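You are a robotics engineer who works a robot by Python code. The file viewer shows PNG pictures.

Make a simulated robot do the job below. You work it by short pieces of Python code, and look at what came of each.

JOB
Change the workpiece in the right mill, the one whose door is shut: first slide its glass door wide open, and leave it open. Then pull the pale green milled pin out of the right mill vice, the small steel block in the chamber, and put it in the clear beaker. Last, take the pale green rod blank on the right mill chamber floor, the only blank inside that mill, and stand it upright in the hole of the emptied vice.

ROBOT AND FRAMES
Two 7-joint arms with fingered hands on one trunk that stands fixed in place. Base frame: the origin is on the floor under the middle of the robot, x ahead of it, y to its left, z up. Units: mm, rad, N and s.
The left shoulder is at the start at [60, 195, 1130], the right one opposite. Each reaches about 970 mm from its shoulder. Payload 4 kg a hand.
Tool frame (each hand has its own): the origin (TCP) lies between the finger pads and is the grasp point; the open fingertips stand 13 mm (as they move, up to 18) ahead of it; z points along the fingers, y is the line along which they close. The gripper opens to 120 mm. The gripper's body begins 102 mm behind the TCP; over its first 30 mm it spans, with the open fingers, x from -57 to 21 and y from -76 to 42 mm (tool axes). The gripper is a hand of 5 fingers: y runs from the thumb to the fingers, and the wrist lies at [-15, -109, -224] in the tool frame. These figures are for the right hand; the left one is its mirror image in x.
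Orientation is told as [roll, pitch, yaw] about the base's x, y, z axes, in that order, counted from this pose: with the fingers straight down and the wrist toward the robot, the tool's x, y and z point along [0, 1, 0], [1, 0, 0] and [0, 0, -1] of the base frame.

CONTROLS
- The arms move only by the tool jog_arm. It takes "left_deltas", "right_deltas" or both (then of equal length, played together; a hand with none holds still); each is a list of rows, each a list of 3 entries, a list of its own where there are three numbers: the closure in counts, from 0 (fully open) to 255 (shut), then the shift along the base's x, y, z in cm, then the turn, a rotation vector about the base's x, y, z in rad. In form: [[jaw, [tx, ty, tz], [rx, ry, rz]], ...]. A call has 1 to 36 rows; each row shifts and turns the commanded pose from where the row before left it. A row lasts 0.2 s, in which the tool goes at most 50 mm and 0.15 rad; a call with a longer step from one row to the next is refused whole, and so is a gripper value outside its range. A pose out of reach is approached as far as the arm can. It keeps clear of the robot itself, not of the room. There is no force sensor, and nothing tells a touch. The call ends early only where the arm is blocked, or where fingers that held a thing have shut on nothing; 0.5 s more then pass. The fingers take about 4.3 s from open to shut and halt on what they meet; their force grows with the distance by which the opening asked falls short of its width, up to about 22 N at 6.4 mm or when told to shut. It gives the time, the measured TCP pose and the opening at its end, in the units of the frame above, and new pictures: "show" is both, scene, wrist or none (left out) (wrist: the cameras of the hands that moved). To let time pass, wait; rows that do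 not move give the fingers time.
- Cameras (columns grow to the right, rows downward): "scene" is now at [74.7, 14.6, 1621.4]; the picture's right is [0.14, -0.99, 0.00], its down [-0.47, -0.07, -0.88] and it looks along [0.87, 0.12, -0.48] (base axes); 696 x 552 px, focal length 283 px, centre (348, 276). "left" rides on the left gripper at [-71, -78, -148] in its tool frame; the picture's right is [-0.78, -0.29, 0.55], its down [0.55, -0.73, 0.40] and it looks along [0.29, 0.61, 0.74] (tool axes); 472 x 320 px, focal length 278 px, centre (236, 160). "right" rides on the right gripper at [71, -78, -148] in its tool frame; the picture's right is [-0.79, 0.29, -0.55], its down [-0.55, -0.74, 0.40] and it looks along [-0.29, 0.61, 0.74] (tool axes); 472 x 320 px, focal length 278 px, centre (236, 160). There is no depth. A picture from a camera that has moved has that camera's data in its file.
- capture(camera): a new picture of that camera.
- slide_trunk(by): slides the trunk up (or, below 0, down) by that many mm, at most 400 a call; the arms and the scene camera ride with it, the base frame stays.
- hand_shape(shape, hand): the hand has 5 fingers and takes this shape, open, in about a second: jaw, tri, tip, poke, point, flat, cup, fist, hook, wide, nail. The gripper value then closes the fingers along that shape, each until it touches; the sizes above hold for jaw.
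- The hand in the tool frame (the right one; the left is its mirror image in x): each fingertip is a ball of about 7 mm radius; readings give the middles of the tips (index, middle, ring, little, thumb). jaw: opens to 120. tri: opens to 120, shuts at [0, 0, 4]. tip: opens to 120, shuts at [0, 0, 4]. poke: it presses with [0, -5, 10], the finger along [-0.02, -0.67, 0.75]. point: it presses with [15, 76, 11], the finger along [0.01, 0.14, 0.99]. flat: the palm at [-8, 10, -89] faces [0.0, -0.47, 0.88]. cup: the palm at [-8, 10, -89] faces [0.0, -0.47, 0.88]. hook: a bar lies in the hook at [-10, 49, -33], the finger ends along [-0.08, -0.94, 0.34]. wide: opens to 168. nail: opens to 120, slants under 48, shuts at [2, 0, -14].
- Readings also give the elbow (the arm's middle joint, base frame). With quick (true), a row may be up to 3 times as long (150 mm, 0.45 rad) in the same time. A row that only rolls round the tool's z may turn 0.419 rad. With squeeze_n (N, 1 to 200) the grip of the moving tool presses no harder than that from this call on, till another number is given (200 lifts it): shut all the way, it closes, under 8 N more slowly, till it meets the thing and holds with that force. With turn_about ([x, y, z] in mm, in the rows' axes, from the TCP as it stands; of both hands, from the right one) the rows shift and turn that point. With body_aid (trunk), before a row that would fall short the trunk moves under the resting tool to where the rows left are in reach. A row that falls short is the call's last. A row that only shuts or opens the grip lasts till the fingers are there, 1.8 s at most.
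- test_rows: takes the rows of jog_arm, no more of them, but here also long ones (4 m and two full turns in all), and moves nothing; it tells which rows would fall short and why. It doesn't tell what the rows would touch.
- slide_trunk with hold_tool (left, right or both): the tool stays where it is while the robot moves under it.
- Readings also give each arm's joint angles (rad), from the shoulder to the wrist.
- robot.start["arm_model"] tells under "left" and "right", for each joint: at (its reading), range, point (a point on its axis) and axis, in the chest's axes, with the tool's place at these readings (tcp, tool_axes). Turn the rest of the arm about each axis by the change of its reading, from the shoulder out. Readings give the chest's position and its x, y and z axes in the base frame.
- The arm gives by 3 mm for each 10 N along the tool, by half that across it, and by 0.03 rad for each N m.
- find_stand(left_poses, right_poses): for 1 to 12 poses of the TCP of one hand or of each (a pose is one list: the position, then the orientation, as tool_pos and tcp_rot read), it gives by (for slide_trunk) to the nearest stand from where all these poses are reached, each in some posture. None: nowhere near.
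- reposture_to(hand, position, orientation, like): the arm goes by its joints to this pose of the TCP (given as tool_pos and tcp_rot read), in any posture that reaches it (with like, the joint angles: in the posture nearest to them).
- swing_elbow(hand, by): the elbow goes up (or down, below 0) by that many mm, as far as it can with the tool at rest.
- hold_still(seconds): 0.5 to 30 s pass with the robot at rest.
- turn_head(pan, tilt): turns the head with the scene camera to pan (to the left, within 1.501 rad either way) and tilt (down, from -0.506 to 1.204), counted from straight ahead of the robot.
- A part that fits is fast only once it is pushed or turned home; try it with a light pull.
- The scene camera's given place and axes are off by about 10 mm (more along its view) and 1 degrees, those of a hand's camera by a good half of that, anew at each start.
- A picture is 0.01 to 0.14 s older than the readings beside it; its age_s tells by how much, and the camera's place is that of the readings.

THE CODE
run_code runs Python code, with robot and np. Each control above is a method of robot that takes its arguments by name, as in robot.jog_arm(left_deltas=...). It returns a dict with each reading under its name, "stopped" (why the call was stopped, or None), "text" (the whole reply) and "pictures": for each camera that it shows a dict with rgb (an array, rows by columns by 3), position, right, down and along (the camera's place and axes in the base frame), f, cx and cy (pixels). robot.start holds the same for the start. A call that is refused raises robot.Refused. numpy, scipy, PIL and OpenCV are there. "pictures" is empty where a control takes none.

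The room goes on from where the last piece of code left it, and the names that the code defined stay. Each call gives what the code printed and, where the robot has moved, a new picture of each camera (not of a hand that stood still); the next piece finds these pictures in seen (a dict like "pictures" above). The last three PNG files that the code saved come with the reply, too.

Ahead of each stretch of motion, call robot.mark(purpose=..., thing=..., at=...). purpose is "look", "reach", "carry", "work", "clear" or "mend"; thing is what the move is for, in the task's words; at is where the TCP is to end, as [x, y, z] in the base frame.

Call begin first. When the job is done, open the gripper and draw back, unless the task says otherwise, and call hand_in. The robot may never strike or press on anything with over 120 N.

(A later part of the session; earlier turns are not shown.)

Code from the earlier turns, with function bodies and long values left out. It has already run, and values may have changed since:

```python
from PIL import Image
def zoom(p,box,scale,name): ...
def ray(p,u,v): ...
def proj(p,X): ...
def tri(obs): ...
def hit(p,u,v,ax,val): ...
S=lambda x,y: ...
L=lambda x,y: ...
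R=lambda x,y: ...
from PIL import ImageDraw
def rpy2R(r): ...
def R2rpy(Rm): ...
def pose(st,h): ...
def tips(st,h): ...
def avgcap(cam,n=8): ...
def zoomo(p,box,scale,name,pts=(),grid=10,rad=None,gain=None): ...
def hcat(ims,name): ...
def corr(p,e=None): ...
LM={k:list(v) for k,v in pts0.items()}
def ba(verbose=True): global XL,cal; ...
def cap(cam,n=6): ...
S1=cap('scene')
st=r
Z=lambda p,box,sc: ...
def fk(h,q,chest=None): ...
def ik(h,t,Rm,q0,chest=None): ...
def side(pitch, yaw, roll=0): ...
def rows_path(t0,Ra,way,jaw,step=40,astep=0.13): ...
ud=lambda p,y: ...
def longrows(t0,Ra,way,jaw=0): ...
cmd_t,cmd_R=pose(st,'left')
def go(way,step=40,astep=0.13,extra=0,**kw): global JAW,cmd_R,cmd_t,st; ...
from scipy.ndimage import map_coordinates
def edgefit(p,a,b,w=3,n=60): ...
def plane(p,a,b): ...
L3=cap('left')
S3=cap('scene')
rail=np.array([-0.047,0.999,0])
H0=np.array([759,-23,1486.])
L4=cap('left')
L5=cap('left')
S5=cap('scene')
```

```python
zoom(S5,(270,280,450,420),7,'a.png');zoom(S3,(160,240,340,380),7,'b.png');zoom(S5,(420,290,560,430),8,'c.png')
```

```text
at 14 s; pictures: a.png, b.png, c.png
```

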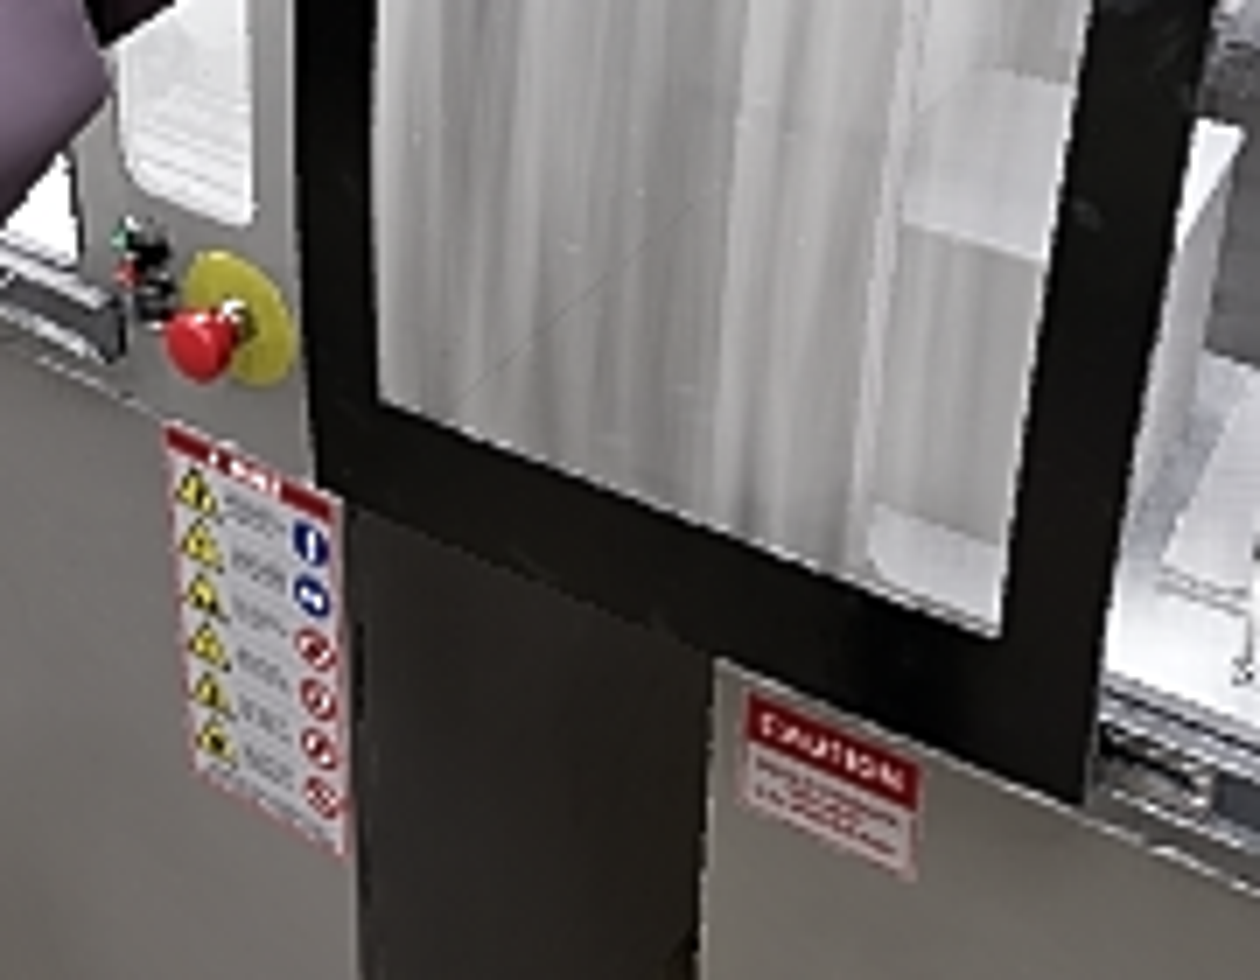

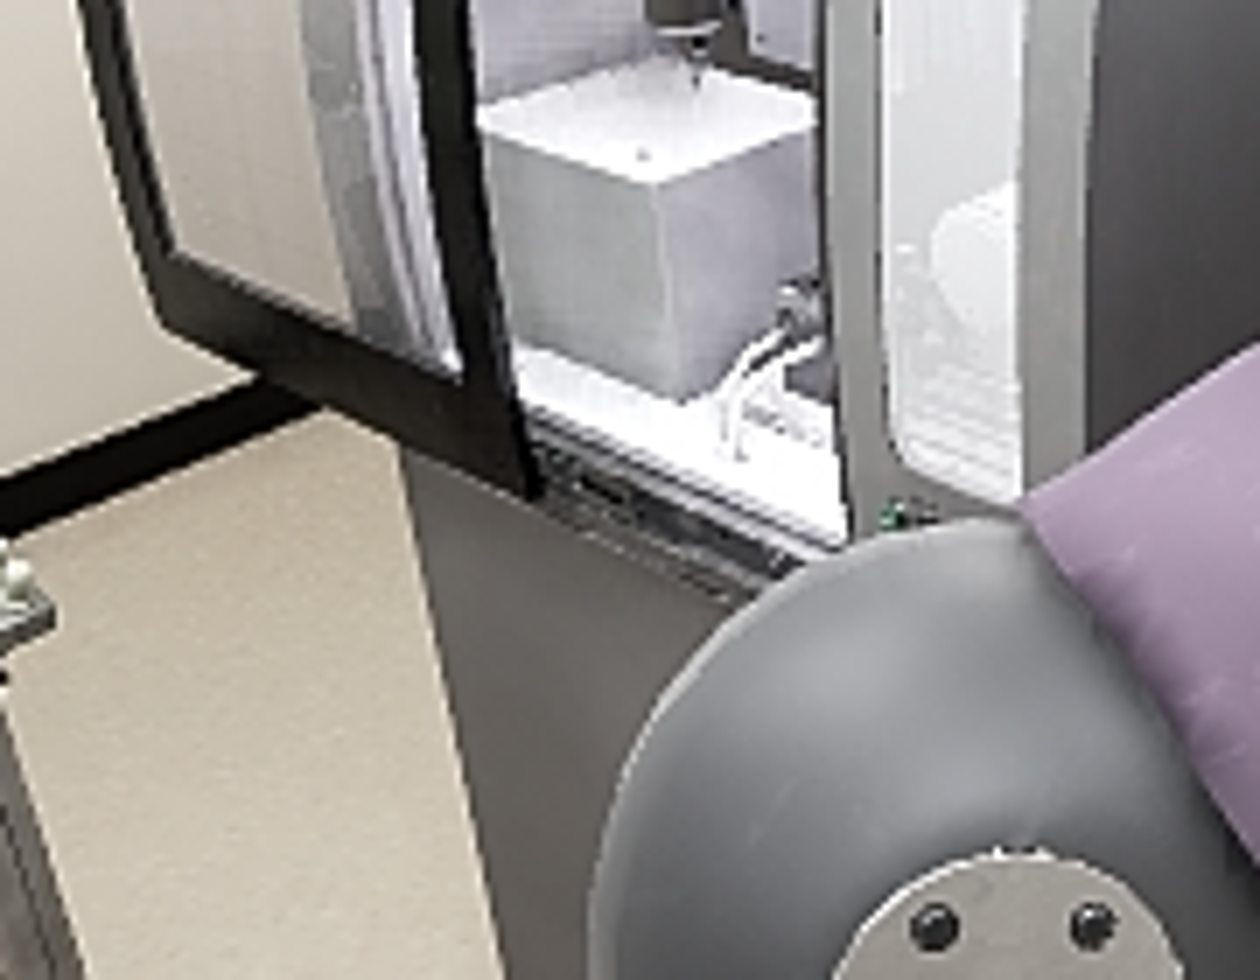

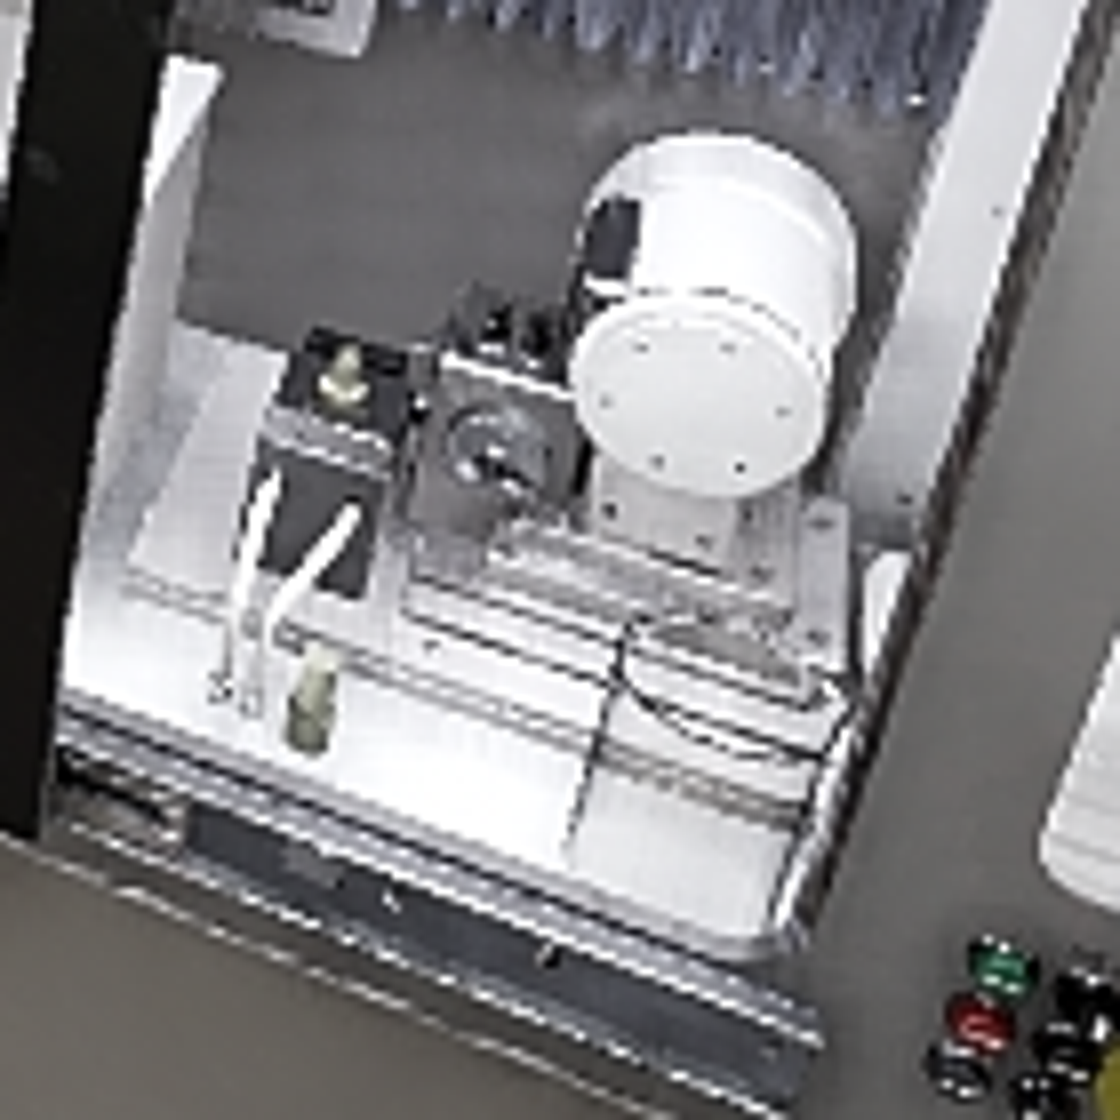

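```python
l=Z(L5,(0,0),3)
LM['swBR'].append(l(517,71));LM['swBL'].append(l(542,138));LM['swTL'].append(l(445,228))
l=Z(L3,(0,0),3)
LM['swTL'].append(l(550,694));LM['swBL'].append(l(713,590));LM['winTR'].append(l(845,803))
ba()
a=Z(corr(S5),(270,280),7);b=Z(corr(S3),(160,240),7);z=Z(corr(S1),(370,180),4)
zw=XL['winBR'][2];ze=XL['estop'][2]
print('closed winBR,BL',hit(*z(568,917),2,zw),hit(*z(93,736),2,zw),'estop',hit(*z(837,1043),2,ze))
print('now winBR,BL',hit(*a(1001,640),2,zw),hit(*a(378,400),2,zw),'left edge',hit(*a(305,368),2,zw))
print('twin estop',hit(*a(199,345),2,ze),'twin winBR',hit(*b(463,384),2,zw), 'BL',hit(*b(165,248),2,zw))
```

```text
scene [ 6.3 -4.3  1.6] [-0.62  0.55 -0.45]
left [ 3.1 -1.1  9.8] [ 0.84  0.1  -0.55]
right [  1.2  -1.  -10.8] [ 0.19  0.2  -0.19]
estop [ 752.7 -143.6 1018.7] [5.2 2.2 5.5] [[-0.1, 0.2], [0.2, -0.2], [0.2, 0.1], [-0.2, -0.1]]
doorBR [755.9 -43.6 950.3] [5.6 1.7 6.4] [[-0.6, -0.2], [0.2, -0.8], [0.1, 0.4], [-0.3, 0.2]]
winBR [ 739.3   -0.  1038.2] [5.1 1.3 5.4] [[-0.3, -0.2], [0.6, -0.0], [0.1, -1.0], [-0.1, 0.5]]
winBL [ 724.8  325.6 1034.7] [6.5 3.  6.8] [[-0.2, -0.1], [0.1, -0.2], [-0.1, 0.2]]
doorBL [751.  386.2 931.2] [8.1 4.5 9.7] [[0.0, -0.6], [0.3, -0.3], [-0.8, 0.4]]
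winTL [ 765.8  326.2 1469.3] [6.6 3.  2.4] [[0.2, -0.0], [-0.2, 0.3], [0.3, 0.1]]
handleB [ 745.4  -22.1 1442.3] [2.2 1.  1.2] [[-0.6, 0.4], [-0.2, 1.1], [0.4, 1.2], [-0.0, -0.3]]
pin [ 931.3  173.6 1084.8] [9.6 2.6 8.8] [[-0.1, -1.1], [-0.6, 0.4], [0.2, 1.5]]
blankB [837.4 147.7 967.5] [6.9 1.9 7.6] [[0.1, 0.0], [-0.0, 0.1], [-0.0, -0.1]]
swBR [ 826.  -142.9 1487.2] [1.7 1.3 0.8] [[-0.3, 0.1], [0.1, 0.6], [-0.1, -0.4], [-0.1, -0.0], [0.0, 0.1]]
swBL [ 822.9  -74.4 1487.7] [1.5 1.1 0.6] [[-0.1, -0.5], [-0.2, -0.7], [-0.2, -0.1], [-0.5, 0.1], [-0.3, -0.1], [0.7, -0.7]]
boxhole [ 884.3  296.6 1146.1] [6.6 2.6 4.9] [[0.5, -0.1], [-0.3, -0.1], [-0.2, 0.1], [-0.1, 0.2]]
boxcorner [ 863.   257.  1140.9] [6.1 2.2 4.8] [[-0.0, 0.3], [0.0, 0.0], [0.0, -0.0], [0.1, -0.3]]
dangerTL [ 789.5 -121.9  906. ] [6.2 2.4 7.2] [[0.6, -0.1], [0.1, 1.0], [0.2, -0.5], [-0.0, -0.0]]
dangerBR [ 804.2 -200.3  810.4] [7.2 3.5 9.8] [[0.0, 0.2], [-0.1, -0.6], [-0.4, 0.1]]
rotary [ 959.4   51.5 1101.1] [10.6  1.8  8. ] [[0.1, -0.0], [-0.0, 0.1]]
swTL [ 839.4  -73.2 1552.8] [1.8 1.2 0.7] [[0.7, 0.2], [0.2, -1.5], [-0.8, -0.7], [-0.1, -0.6], [0.2, -0.3]]
swTR [ 825.8 -142.6 1554.2] [3.4 1.7 0.8] [[0.1, -0.1], [-0.1, -0.1], [0.1, 0.0]]
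winTR [ 776.9    3.4 1471.1] [2.4 0.9 0.7] [[-0.2, 0.2], [0.1, 0.1], [0.1, 0.4], [0.0, 0.0]]
handleT [ 770.7  -19.7 1550.6] [3.7 1.2 0.9] [[-0.5, 1.0], [0.1, 0.7], [0.6, 0.7]]
[[1.2, 0.5], [0.8, 0.5], [1.2, 0.8], [0.5, 0.8], [-2.4, 1.6], [-0.9, -0.1], [-0.9, -1.5], [0.5, -1.2], [-0.4, -1.1], [1.6, -2.6], [3.4, 1.2], [2.2, 3.1], [1.5, 1.6], [-0.6, -0.5], [-0.5, 0.6], [1.8, 0.7], [-0.9, -1.2], [-2.3, -1.9], [-0.8, -1.1]]
closed winBR,BL [ 740.978   -0.029 1038.2  ] [ 721.714  324.163 1038.2  ] estop [ 752.479 -143.945 1018.737]
now winBR,BL [ 726.017  261.38  1038.2  ] [ 708.598  585.591 1038.2  ] left edge [ 708.751  633.607 1038.2  ]
twin estop [ 713.27   713.29  1018.737] twin winBR [ 707.373 1148.535 1038.2  ] BL [ 713.403 1521.974 1038.2  ]
at 14 s; pictures: none, as the robot has not moved
```

```python
robot.mark(purpose='work',thing='glass door',at=(H0+rail*305).tolist())
go([(H0+rail*305,ud(14,6),255,7.1)])
S6=cap('scene');L6=cap('left')
def dooropen(p):
    c=corr(p);out=[]
    g=p['rgb'].astype(float).mean(2)
    X0=np.array([740.98,0,1038.2])+[-4,0,25]
    ds=np.arange(240,330,.25)
    uv=np.array([proj(c,X0+np.array([-0.052,0.9986,0])*d) for d in ds])
    v=map_coordinates(g,[uv[:,1]-.5,uv[:,0]-.5],order=3)
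    return ds[np.gradient(v).argmax()]
print(dooropen(S5),dooropen(S6))
zoom(S6,(270,280,450,420),7,'a.png')
```

```text
rows 5 stopped None t 15.5 tcp [ 743.3  280.3 1485. ] err [-1.4 -1.4 -1. ] [ 0.007 -0.004 -0.006] gap 0.1
 q [0.405, 0.267, 0.71, 1.04, 0.161, 0.73, -2.096] elbow [179.0, 331.5, 1433.3] chest [1.8, -0.6, 1129.4]
 tips [[-6.9, 3.6, 3.7], [11.9, -0.2, 3.4], [27.9, 0.6, 0.5], [43.0, 12.0, -15.2], [-0.2, -2.1, 1.4]]
263.0 297.25
at 15 s; pictures: scene, left, a.png
```

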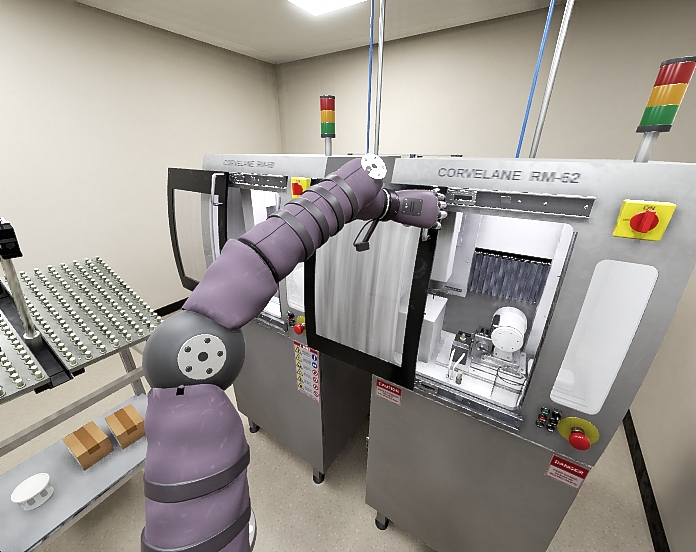

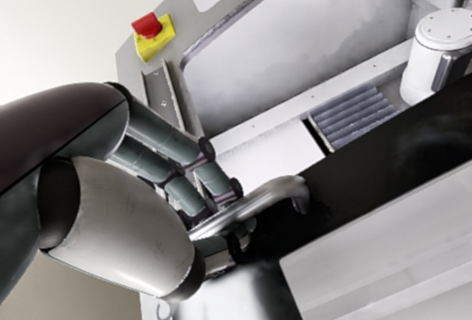

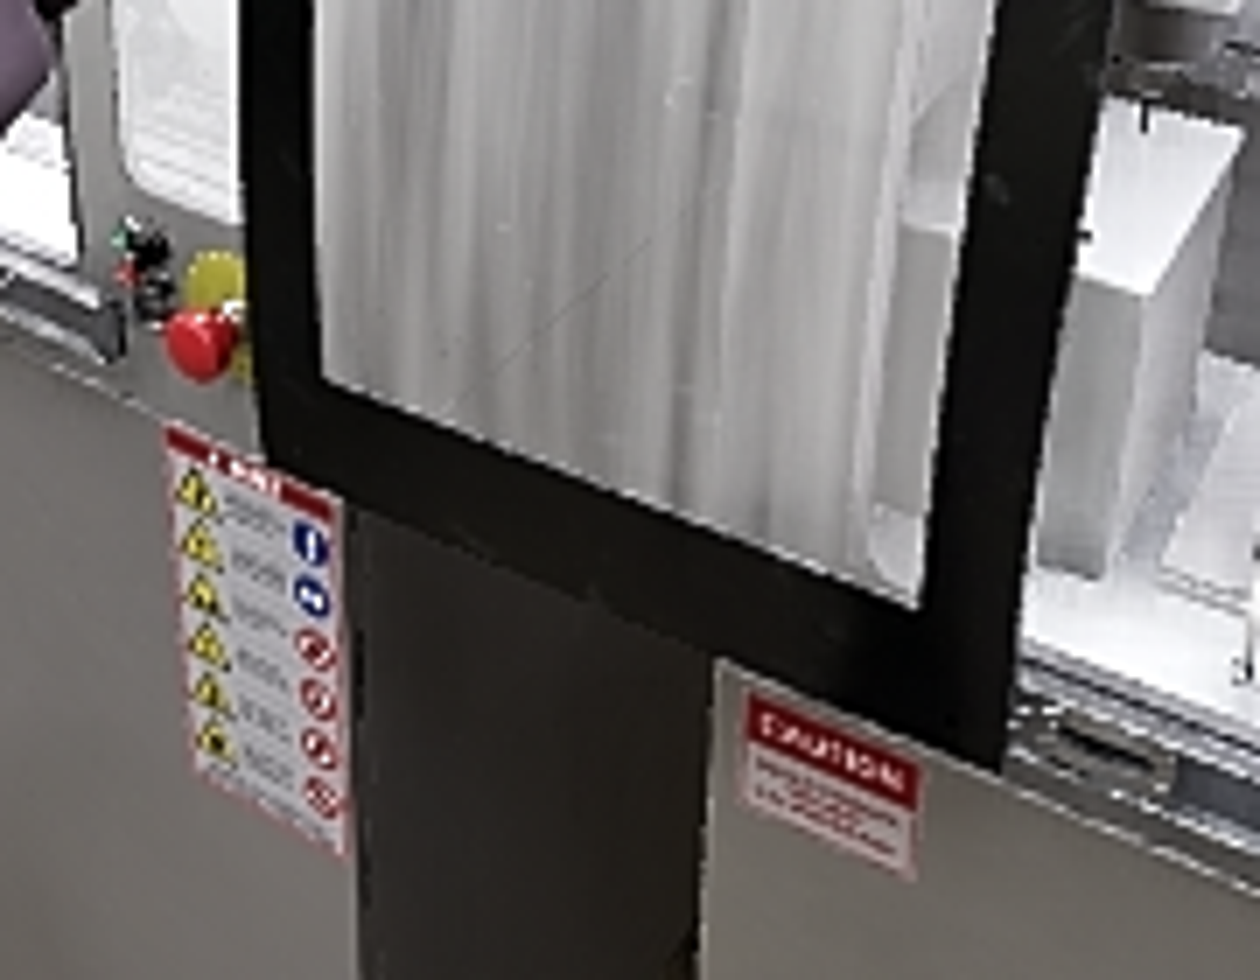

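```python
robot.mark(purpose='work',thing='glass door',at=(H0+rail*317).tolist())
go([(H0+rail*317,ud(14,6),255,4.1)])
S7=cap('scene');L7=cap('left')
print(dooropen(S7))
zoom(S7,(270,280,450,420),7,'a.png')
```

```text
rows 3 stopped None t 16.7 tcp [ 743.   285.3 1485.5] err [-1.1 -8.4 -0.5] [ 0.013 -0.003 -0.015] gap 0.1
 q [0.419, 0.272, 0.716, 1.021, 0.173, 0.754, -2.115] elbow [183.3, 333.2, 1433.8] chest [2.0, -1.0, 1129.6]
 tips [[-6.5, 5.0, 3.1], [11.9, -0.2, 3.4], [27.9, 2.8, 0.3], [43.3, 14.2, -14.0], [-0.4, -1.3, 1.9]]
301.75
at 17 s; pictures: scene, left, a.png
```

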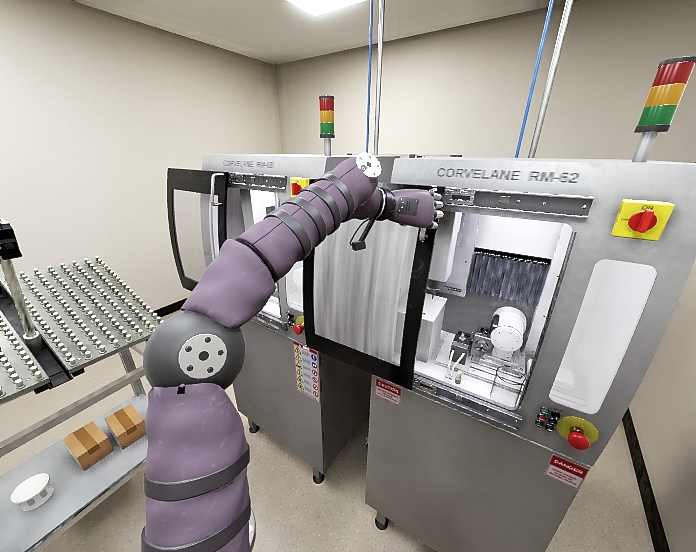

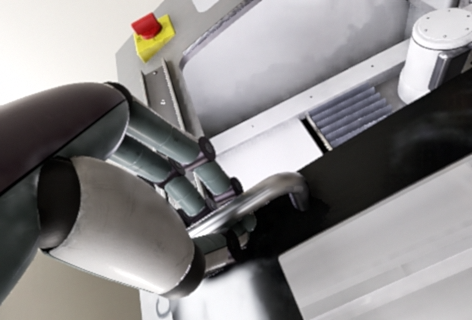

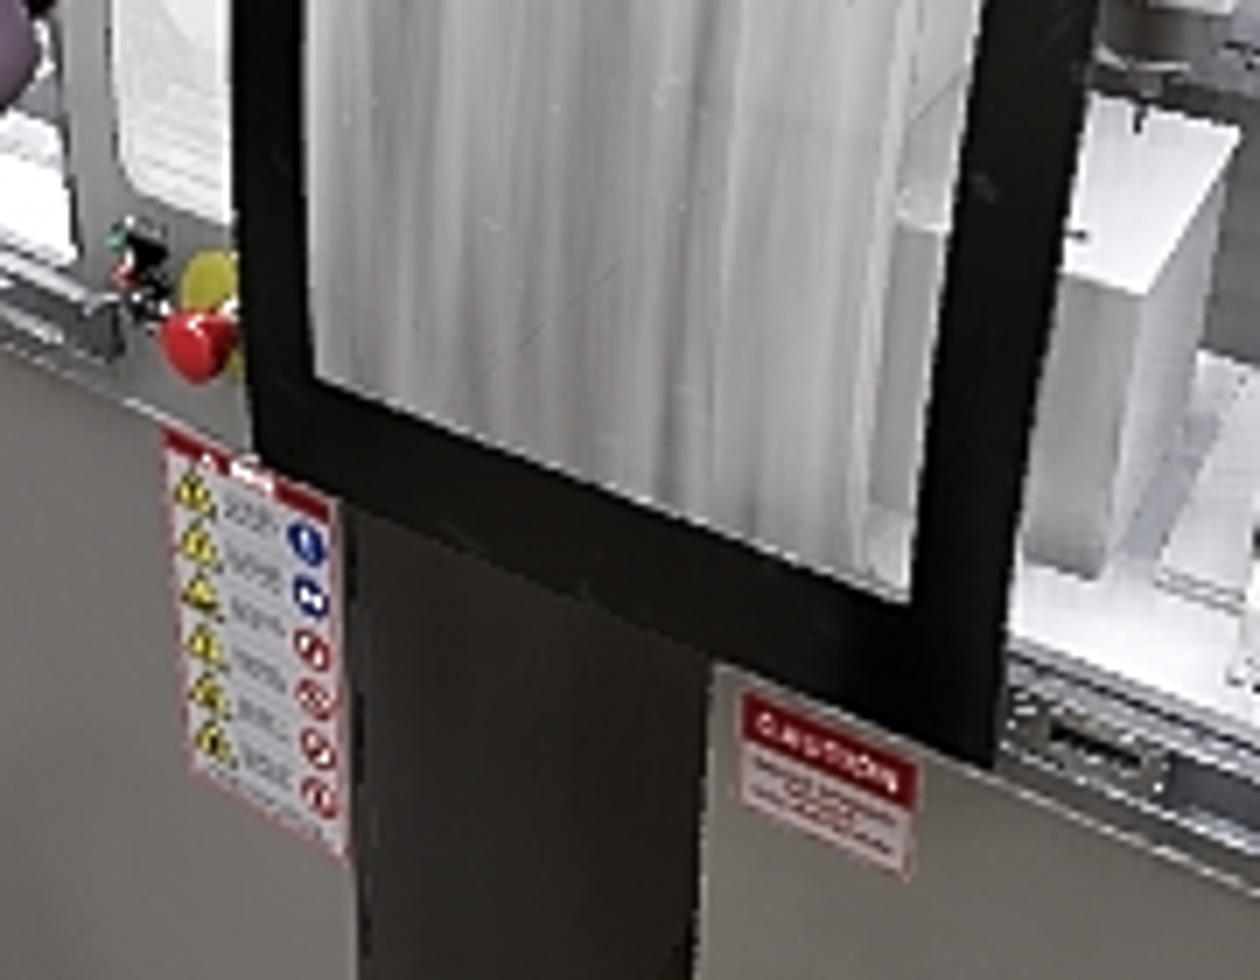

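```python
rows=rows_path(cmd_t,cmd_R,[([675,274,1503],ud(14,6),130,35),([640,230,1440],ud(22,18),130,45),([660,170,1330],ud(33,33),130,45),([715,150,1275],ud(38,40),130,45)],130)
tr=robot.test_rows(left_deltas=rows);print(tr['text'])
robot.mark(purpose='clear',thing='glass door handle',at=[675,274,1503])
go([(H0+rail*306,ud(14,6),255,12),(H0+rail*306,ud(14,6),140)])
if st['left_finger_gap']>40:
    go([([675,275,1503],ud(14,6),140,25),([640,230,1440],ud(22,18),140,45),([660,170,1330],ud(33,33),140,45),([715,150,1275],ud(38,40),140,30)])
S8=cap('scene');L8=cap('left');st8=st
print(dooropen(S8));zoom(L8,(0,0,472,320),3,'a.png')
```

```text
every row is in reach
left fingertips at the last pose, as now bent (base frame): [[716.0, 146.0, 1268.0], [720.0, 157.0, 1284.0], [729.0, 160.0, 1298.0], [734.0, 149.0, 1319.0], [714.0, 152.0, 1275.0]]
rows 2 stopped None t 19.1 tcp [ 742.6  282.8 1487.9] err [-2.   0.1  1.9] [-0.002 -0.003 -0.004] gap 54.8
 q [0.405, 0.267, 0.709, 1.033, 0.162, 0.731, -2.091] elbow [178.9, 328.4, 1433.6] chest [1.6, 0.2, 1129.1]
 tips [[-6.2, 34.5, 5.5], [11.1, 33.5, 6.1], [27.4, 34.3, 0.2], [41.9, 37.7, -15.2], [0.3, -34.3, 3.9]]
rows 11 stopped None t 22.9 tcp [ 714.6  149.6 1276.4] err [-0.4 -0.4  1.4] [ 0.004 -0.002 -0.004] gap 54.6
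 q [0.527, 0.461, 1.136, 1.812, -1.712, 0.796, 0.131] elbow [224.7, 353.8, 1403.2] chest [1.7, -0.1, 1129.3]
 tips [[-6.2, 34.5, 5.5], [11.1, 33.5, 6.1], [27.4, 34.3, 0.2], [41.9, 37.7, -15.2], [0.3, -34.3, 3.9]]
300.5
at 23 s; pictures: scene, left, a.png
```

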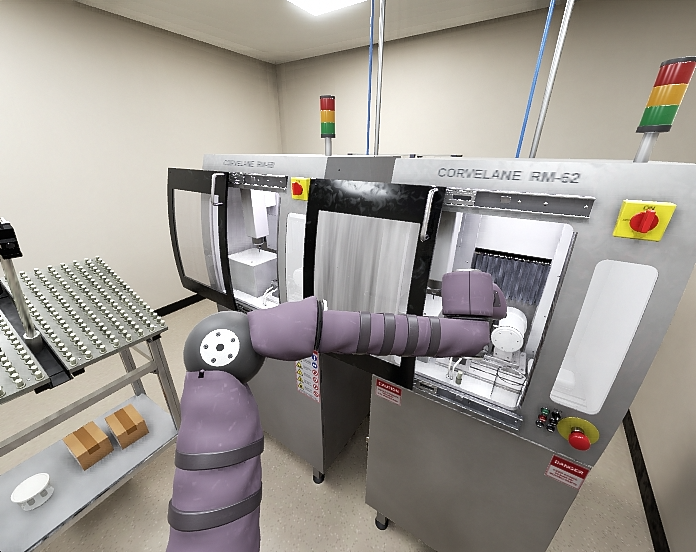

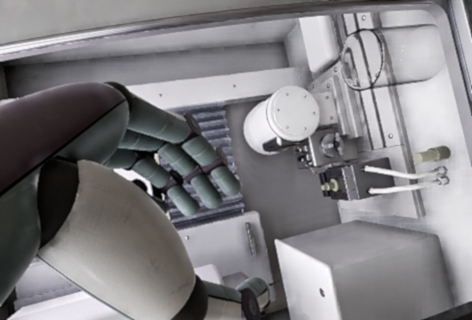

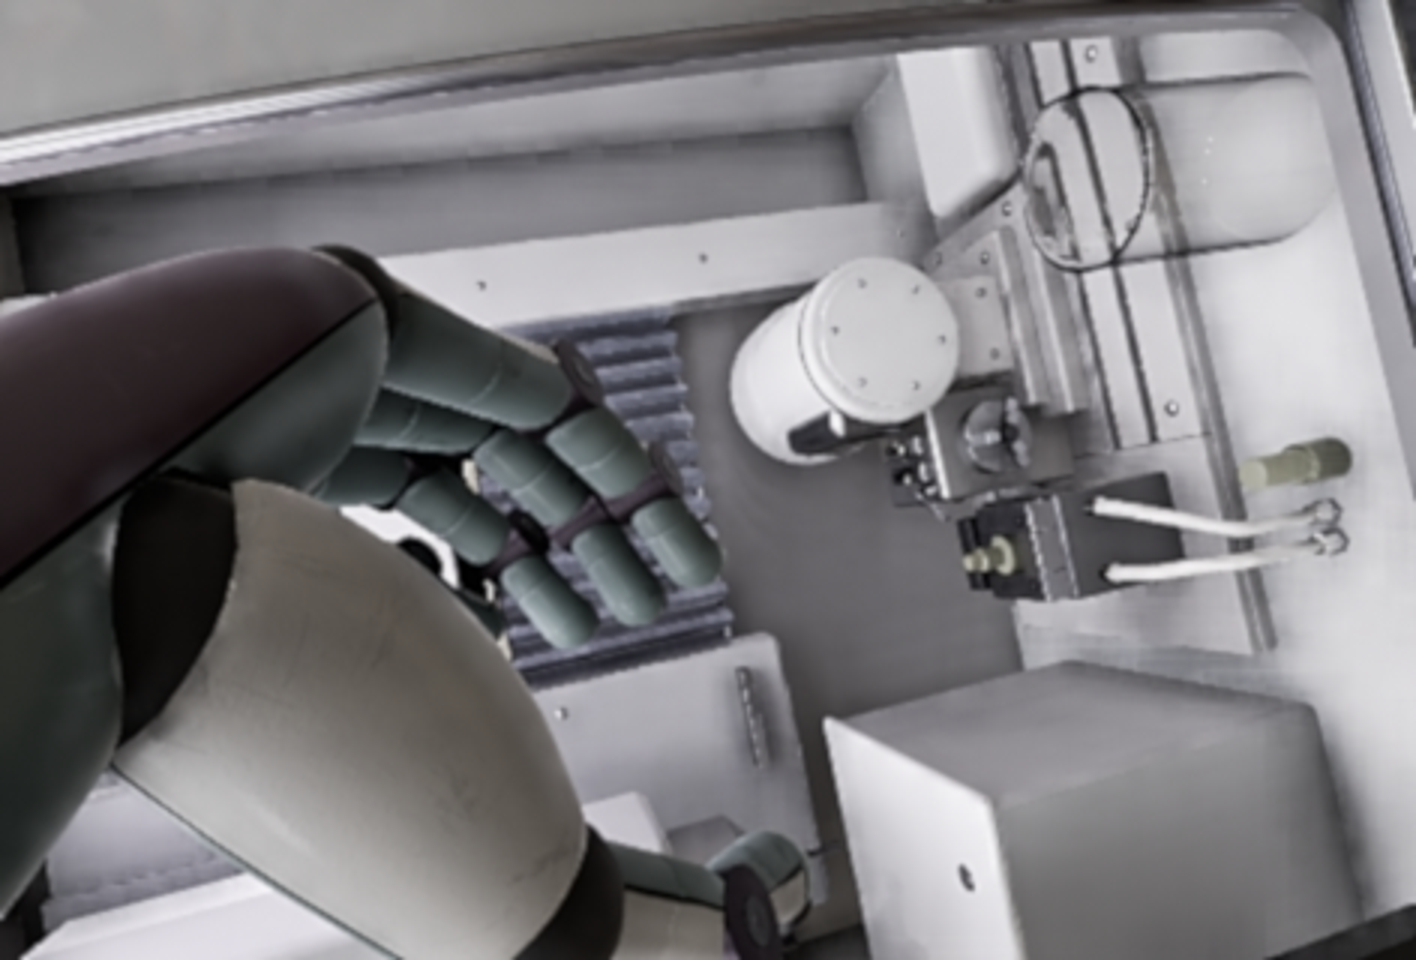

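```python
import cv2
def virt(p,X,span,size=700,gamma=1.0,pts=(),circ=()):
    # upright virtual view of picture p centred on X, span mm wide; returns image and a pixel->(p,u,v) map
    c=corr(p);a=np.array(X,float)-c['position'];D=np.linalg.norm(a);a/=D
    r=np.cross(a,[0,0,1.]);r/=np.linalg.norm(r);d=np.cross(a,r);f=size*D/span
    V=dict(position=c['position'],right=r,down=d,along=a,f=f,cx=size/2,cy=size/2)
    def m(x,y):
        w=a+np.multiply.outer((np.asarray(x)-size/2)/f,r)+np.multiply.outer((np.asarray(y)-size/2)/f,d)
        z=w@c['along'];return c['cx']+c['f']*(w@c['right'])/z,c['cy']+c['f']*(w@c['down'])/z
    xx,yy=np.meshgrid(np.arange(size)+.5,np.arange(size)+.5);u,v=m(xx,yy)
    im=cv2.remap(p['rgb'],(u-.5).astype(np.float32),(v-.5).astype(np.float32),cv2.INTER_LANCZOS4)
    im=Image.fromarray((255*(im/255.)**gamma).astype(np.uint8));dr=ImageDraw.Draw(im)
    for P in pts:
        x,y=proj(V,P);dr.line([x-4,y,x+4,y],fill=(255,0,0));dr.line([x,y-4,x,y+4],fill=(255,0,0))
    for cc in circ:
        P,rad=cc[:2];ax=np.array(cc[2],float) if len(cc)>2 else np.array([0,0,1.])
        if len(cc)>2 and np.linalg.norm(ax)==0: ax=np.array(P)-c['position']
        ax=ax/np.linalg.norm(ax);e1=np.cross(ax,[0,1.,0]);e1/=np.linalg.norm(e1);e2=np.cross(ax,e1)
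        for t in np.linspace(0,6.283,48):
            x,y=proj(V,np.array(P)+rad*(np.cos(t)*e1+np.sin(t)*e2));dr.ellipse([x-.7,y-.7,x+.7,y+.7],fill=(255,0,0))
    return im,(lambda x,y:(p,)+tuple(float(k) for k in m(x,y)))
i1,m1=virt(L8,[890,120,1040],300,900,.8);i2,m2=virt(S5,[890,120,1040],300,900,1.0)
hcat([i1,i2],'a.png')
i3,m3=virt(L8,[931,173,1080],80,700,.8);i4,m4=virt(S5,[931,173,1080],80,700)
hcat([i3,i4],'b.png')
i5,m5=virt(L8,[837,150,985],90,700,.8);i6,m6=virt(S5,[837,150,985],90,700)
hcat([i5,i6],'c.png')
```

```text
at 23 s; pictures: a.png, b.png, c.png
```

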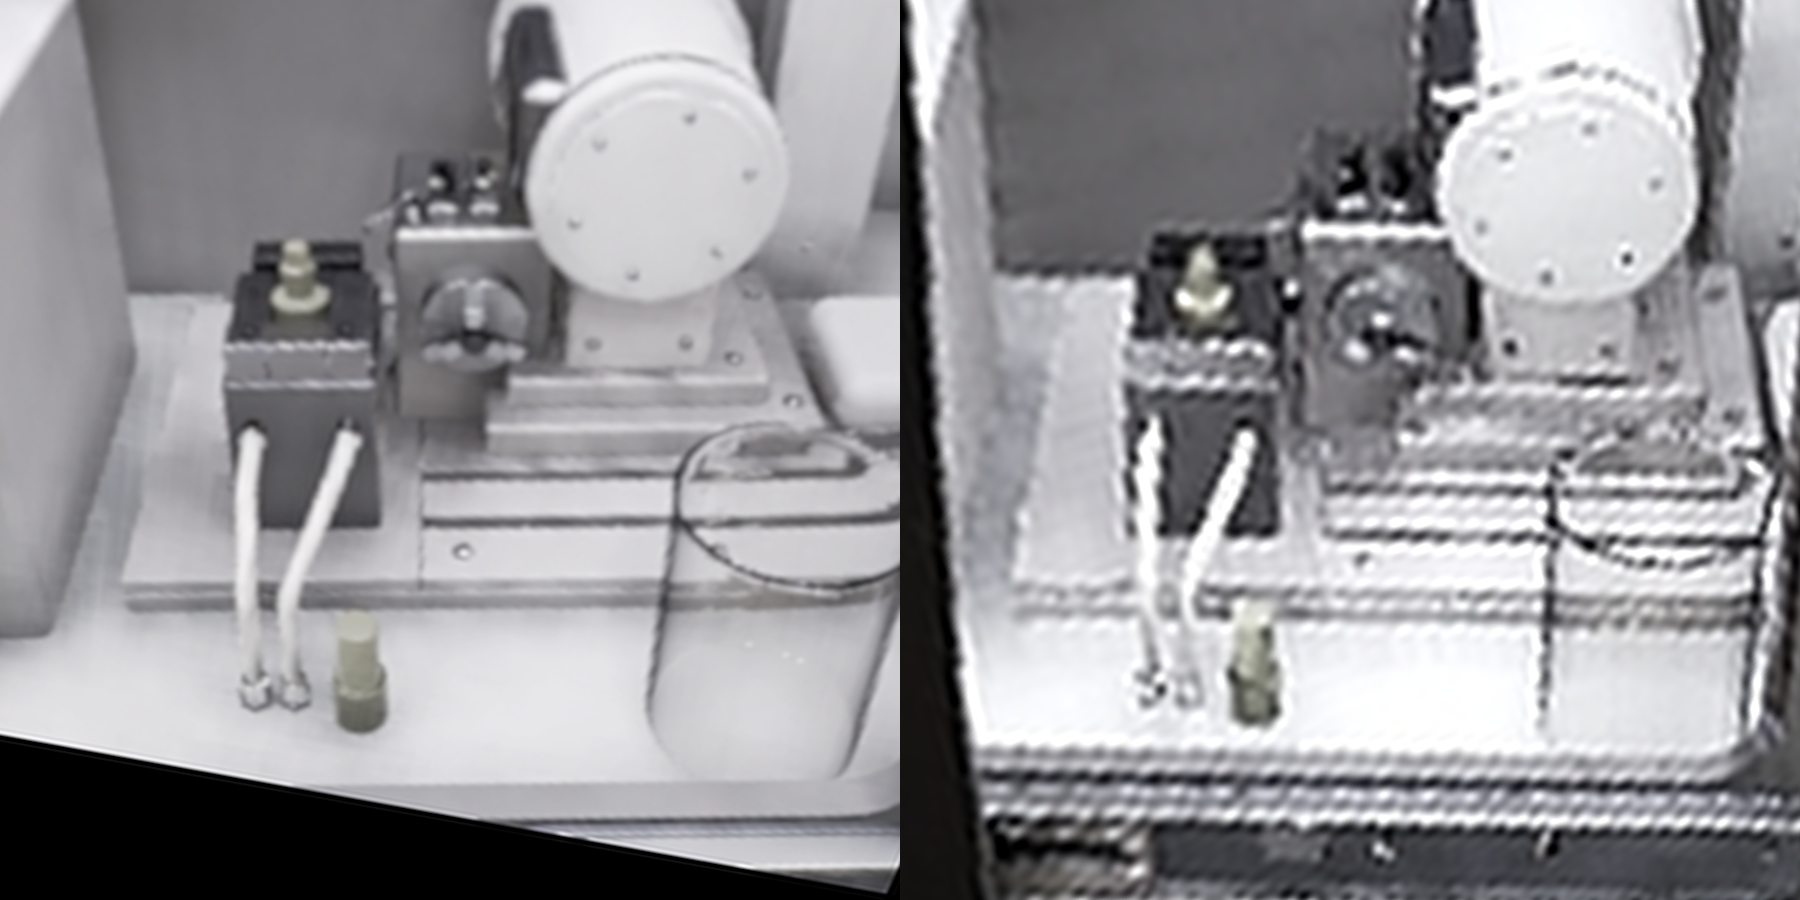

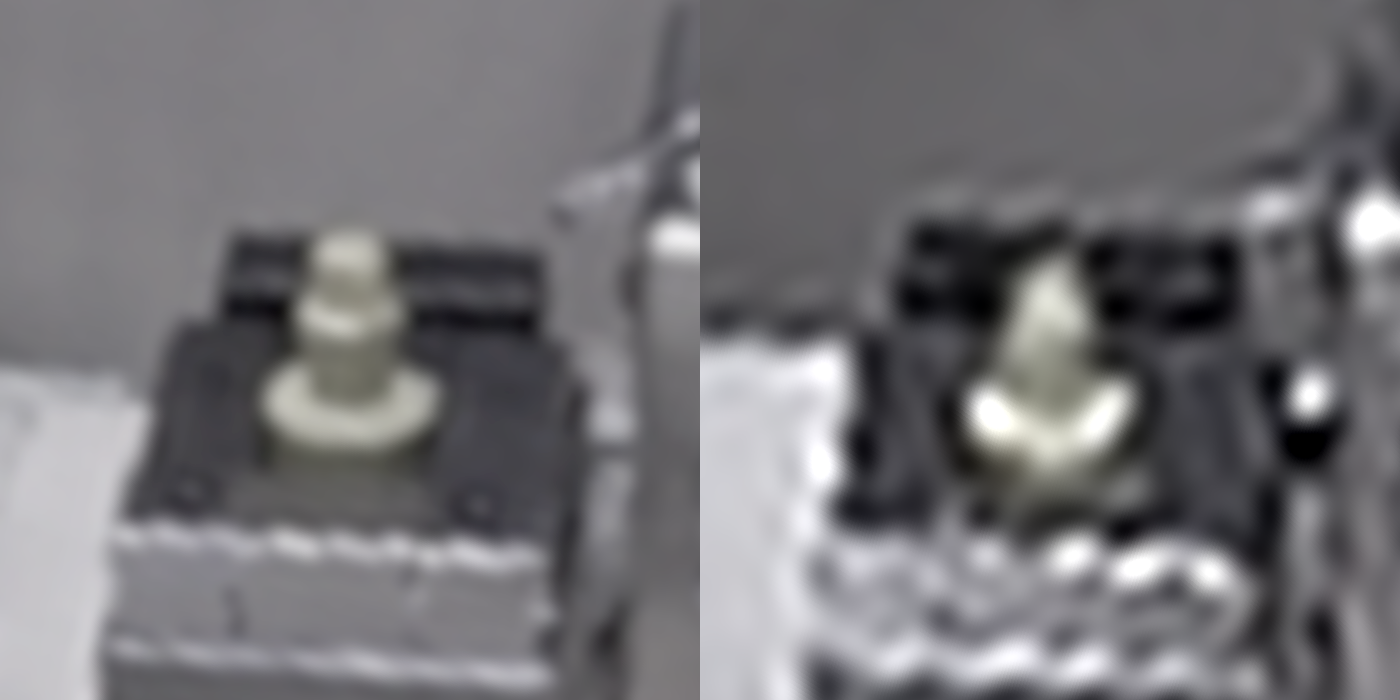

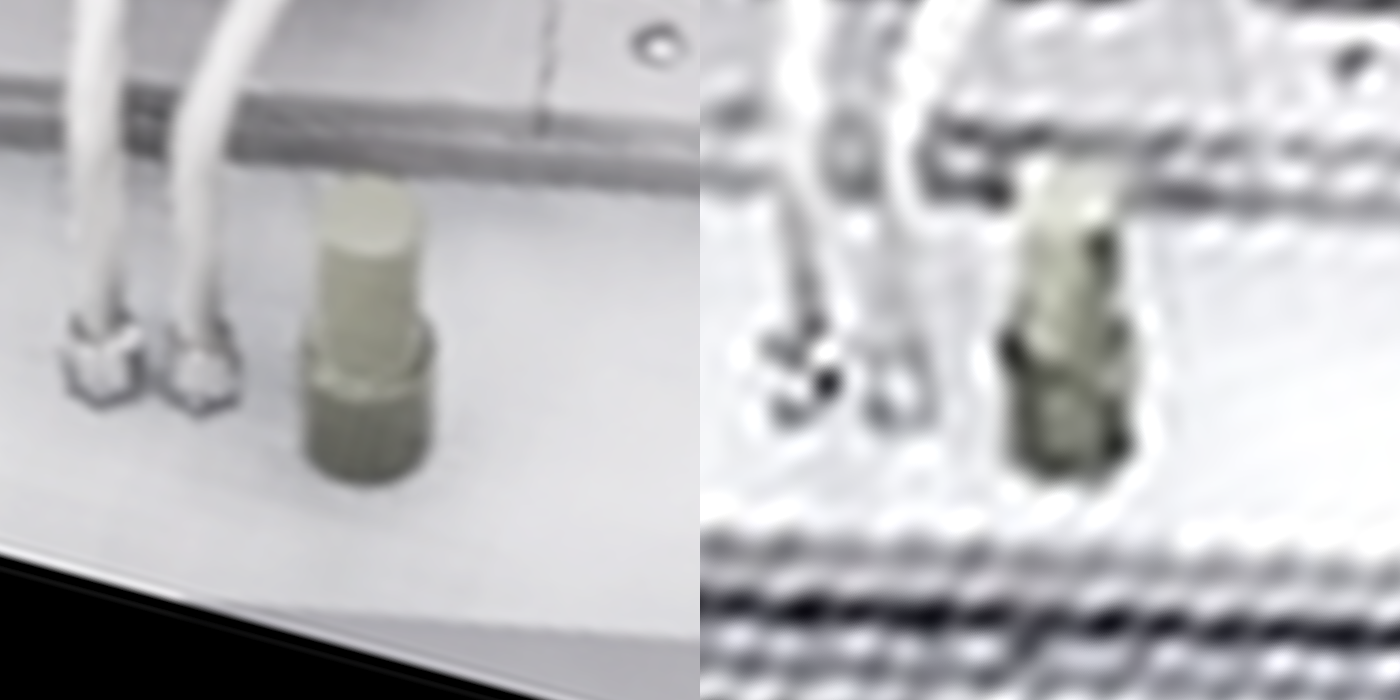

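```python
def two(k,a,b): LM[k]=[m1(*a),m2(b[0]-900,b[1])]
two('r1',(599,145),(1504,154));two('r2',(689,119),(1590,129));two('r3',(750,174),(1656,184));two('r4',(717,253),(1627,259));two('r5',(632,274),(1546,277));two('r6',(574,222),(1481,228))
two('s1',(593,343),(1510,346));two('s2',(686,343),(1608,350));two('tscrew',(462,550),(1363,560));two('viceBR',(381,526),(1279,535))
LM['collar']=[m3(350,402),m4(1047-700,412)]
LM['pinTop']=[m3(349,250)]
LM['blankTop']=[m5(370,214),m6(1068-700,192)]
LM['blankB']=[m5(367,440),m6(1070-700,443),S(461,888),L(726,485),R(314,323)]
LM['nutL']=[m5(102,362),m6(803-700,378)];LM['nutR']=[m5(198,368),m6(897-700,385)]
l=Z(L8,(0,0),3)
LM['boxhole'].append(l(966,878));LM['boxcorner'].append(l(993,800))
LM['boxback']=[l(826,718),Z(S6,(270,280),7)(1243,128),L(460,326)]
LM['rotary'].append(m1(660,198))
l=Z(L5,(0,0),3)
LM['r2'].append(l(1339,126));LM['r3'].append(l(1346,85));LM['r1'].append(l(1403,148));
del LM['pin']
ba()
c8=corr(L8)
def onaxis(o,xy):
    p,u,v=o;a,d=ray(corr(p),u,v);t=((np.array(xy[:2])-a[:2])@d[:2])/(d[:2]@d[:2]);return a+t*d
print('pintop',onaxis(m3(349,250),XL['collar']),'ring',onaxis(m3(349,310),XL['collar']),'blanktop',onaxis(m5(370,214),XL['blankB']))
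```

```text
scene [ 6.9 -4.7  1.5] [-0.68  0.47 -0.48]
left [ 2.7 -1.7  7.7] [ 0.71  0.16 -0.48]
right [  1.7  -1.1 -12.4] [ 0.13  0.06 -0.29]
estop [ 747.3 -142.  1023.4] [4.3 1.7 4.5] [[-0.1, 0.1], [0.1, -0.0], [0.2, 0.1], [-0.1, -0.1]]
doorBR [750.3 -42.7 955.4] [4.7 1.3 5.4] [[-0.6, -0.3], [0.2, -0.6], [0.1, 0.4], [-0.3, 0.2]]
winBR [ 734.4    0.5 1042.2] [4.4 1.  4.7] [[-0.3, -0.3], [0.5, 0.1], [0.1, -0.9], [-0.1, 0.5]]
winBL [ 722.1  325.1 1036.1] [6.  2.8 6.3] [[-0.2, -0.2], [0.1, -0.2], [-0.1, 0.2]]
doorBL [747.8 385.5 933. ] [7.6 4.3 9.1] [[0.1, -0.6], [0.3, -0.3], [-0.9, 0.4]]
winTL [ 767.5  327.3 1468.4] [6.2 2.9 2.3] [[0.3, -0.0], [-0.3, 0.4], [0.4, 0.0]]
handleB [ 744.7  -21.3 1442. ] [2.2 0.9 1.2] [[-0.7, 0.3], [-0.4, 1.2], [0.3, 1.2], [0.1, -0.2]]
blankB [830.2 147.4 974.1] [5.1 1.1 5.4] [[-0.4, 0.0], [-0.2, 0.1], [0.0, 0.1], [0.2, 0.7], [-0.0, 0.4]]
swBR [ 825.1 -142.  1487. ] [1.4 1.1 0.7] [[-0.4, 0.0], [0.1, 0.6], [-0.1, -0.3], [-0.1, -0.1], [-0.0, 0.2]]
swBL [ 821.8  -73.5 1487.6] [1.3 0.9 0.7] [[-0.1, -0.5], [-0.1, -0.6], [-0.2, -0.0], [-0.6, -0.1], [-0.4, 0.0], [0.9, -0.5]]
boxhole [ 876.6  294.8 1151.1] [3.5 1.7 2. ] [[0.4, -0.5], [-0.2, 0.1], [-0.3, 0.1], [0.0, -0.1], [0.1, -0.1]]
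boxcorner [ 858.9  257.4 1141.9] [3.6 1.6 2.3] [[-0.2, 0.4], [-0.1, 0.6], [0.0, 0.2], [-0.2, -0.2], [-0.3, -0.2]]
dangerTL [ 783.2 -120.3  911.9] [5.3 1.8 6. ] [[0.6, -0.2], [0.0, 1.1], [0.2, -0.5], [0.0, 0.0]]
dangerBR [ 797.4 -198.   817.2] [6.2 2.9 8.5] [[0.1, 0.2], [-0.2, -0.5], [-0.4, 0.2]]
rotary [ 960.    50.4 1097.9] [6.6 1.3 3.8] [[0.6, 0.5], [0.2, 0.1], [-0.2, 0.3]]
swTL [ 838.1  -72.3 1552.7] [1.6 1.  0.7] [[0.6, -0.0], [0.3, -1.5], [-0.8, -0.8], [-0.3, -0.5], [0.5, -0.1]]
swTR [ 825.1 -141.6 1554.1] [3.1 1.5 0.8] [[0.1, -0.1], [-0.1, -0.1], [0.0, -0.1]]
winTR [ 776.3    4.1 1471.1] [2.3 0.8 0.6] [[-0.5, 0.0], [0.0, 0.1], [0.0, 0.3], [0.1, 0.1]]
handleT [ 770.2  -19.  1550.5] [3.5 1.1 0.8] [[-0.4, 0.8], [0.1, 0.6], [0.5, 0.6]]
r1 [ 942.1   73.4 1125.9] [2.3 1.  1.8] [[-0.5, -0.2], [0.2, -0.2], [0.5, -0.0]]
r2 [ 942.5   45.4 1135.4] [2.3 1.  1.8] [[-0.7, -0.2], [0.2, 0.0], [0.6, -0.0]]
r3 [ 944.    23.2 1115. ] [2.3 1.1 1.8] [[-0.1, -0.1], [-0.0, -0.1], [0.1, 0.0]]
r4 [ 941.2   31.1 1086.7] [11.1  2.   6.4] [[-0.0, 0.0], [-0.0, 0.0]]
r5 [ 951.3   58.  1071.9] [15.3  1.7  9.1] [[0.0, -0.0], [0.0, -0.0]]
r6 [ 937.5   80.6 1099.4] [17.3  1.3  9.5] [[0.1, -0.1], [-0.0, -0.2]]
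s1 [ 955.8   69.5 1039.4] [19.   1.6 12.6] [[-0.0, 0.0], [-0.0, 0.1]]
s2 [ 953.6   35.3 1041.6] [12.9  2.1  8.6] [[0.0, -0.0], [0.0, -0.1]]
tscrew [893.  116.3 990.7] [17.3  1.2 15.5] [[-0.0, -0.0], [-0.0, 0.0]]
viceBR [905.1 146.5 990.6] [23.3  2.8 20.3] [[-0.0, -0.0], [-0.1, -0.0]]
collar [ 918.4  171.7 1079.8] [40.9  6.9 25.4] [[0.1, 0.1], [0.2, -0.2]]
blankTop [ 828.4  147.  1017.5] [11.7  1.8 11.7] [[0.0, 0.0], [0.0, 0.0]]
nutL [832.6 182.6 980.3] [ 9.3  2.5 10.2] [[0.0, -0.1], [-0.2, -0.2]]
nutR [836.1 170.7 977.1] [ 9.5  2.2 10.4] [[0.0, -0.1], [-0.1, -0.1]]
boxback [1032.6  264.3 1148.1] [6.2 1.9 2.7] [[0.0, 0.2], [0.3, 0.4], [-0.1, -0.2]]
[[1.3, 0.4], [0.9, 0.5], [1.3, 0.8], [0.6, 0.8], [-2.5, 1.8], [-0.8, -0.1], [-0.8, -1.5], [0.7, -1.2], [-0.1, -1.1], [1.5, -2.3], [3.7, 1.6], [2.6, 3.4], [2.1, 1.8], [-0.6, -0.6], [-0.6, 0.4], [1.6, 0.5], [-0.6, -1.1], [-1.7, -1.8], [-0.1, -1.2]]
pintop [ 918.441  171.698 1099.4  ] ring [ 918.439  171.712 1091.821] blanktop [ 830.278  147.218 1015.607]
at 23 s; pictures: none, as the robot has not moved
```

```python
robot.mark(purpose='reach',thing='pale green milled pin',at=[920,171,1094])
st=robot.hand_shape(shape='tip',hand='left');JAW=0
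print(st['left_fingertips'],st['left_finger_gap'])
G=ud(38,40)
rows=rows_path(cmd_t,cmd_R,[([865,150,1150],G,175,25),([922,172,1094],G,175,45)],175)
print(robot.test_rows(left_deltas=rows)['text'])
go([([862,150,1152],G,175,16)])
S9=cap('scene');L9=cap('left');st9=st
zoomo(corr(L9),(0,0,472,320),3,'a.png',tips(st,'left'),rad=7)
```

```text
[[-0.2, 65.7, 4.7], [8.5, -7.9, -49.6], [24.8, -10.5, -60.9], [37.8, -11.9, -68.7], [-0.4, -66.7, 2.2]] 111.7
every row is in reach
left fingertips at the last pose, as now bent (base frame): [[966.0, 124.0, 1093.0], [888.0, 156.0, 1133.0], [887.0, 160.0, 1152.0], [889.0, 162.0, 1168.0], [878.0, 224.0, 1094.0]]
rows 12 stopped None t 26.8 tcp [ 859.7  151.3 1154.5] err [-2.3  1.3  2.5] [ 0.006 -0.001 -0.004] gap 36.1
 q [0.321, 0.916, 0.897, 1.405, -1.991, 0.723, 0.08] elbow [345.4, 323.4, 1290.7] chest [0.7, 0.1, 1128.6]
 tips [[0.2, 24.7, 4.3], [8.6, -7.3, -56.0], [23.8, -9.8, -66.2], [36.9, -10.5, -73.0], [0.4, -26.0, 4.5]]
at 27 s; pictures: scene, left, a.png
```

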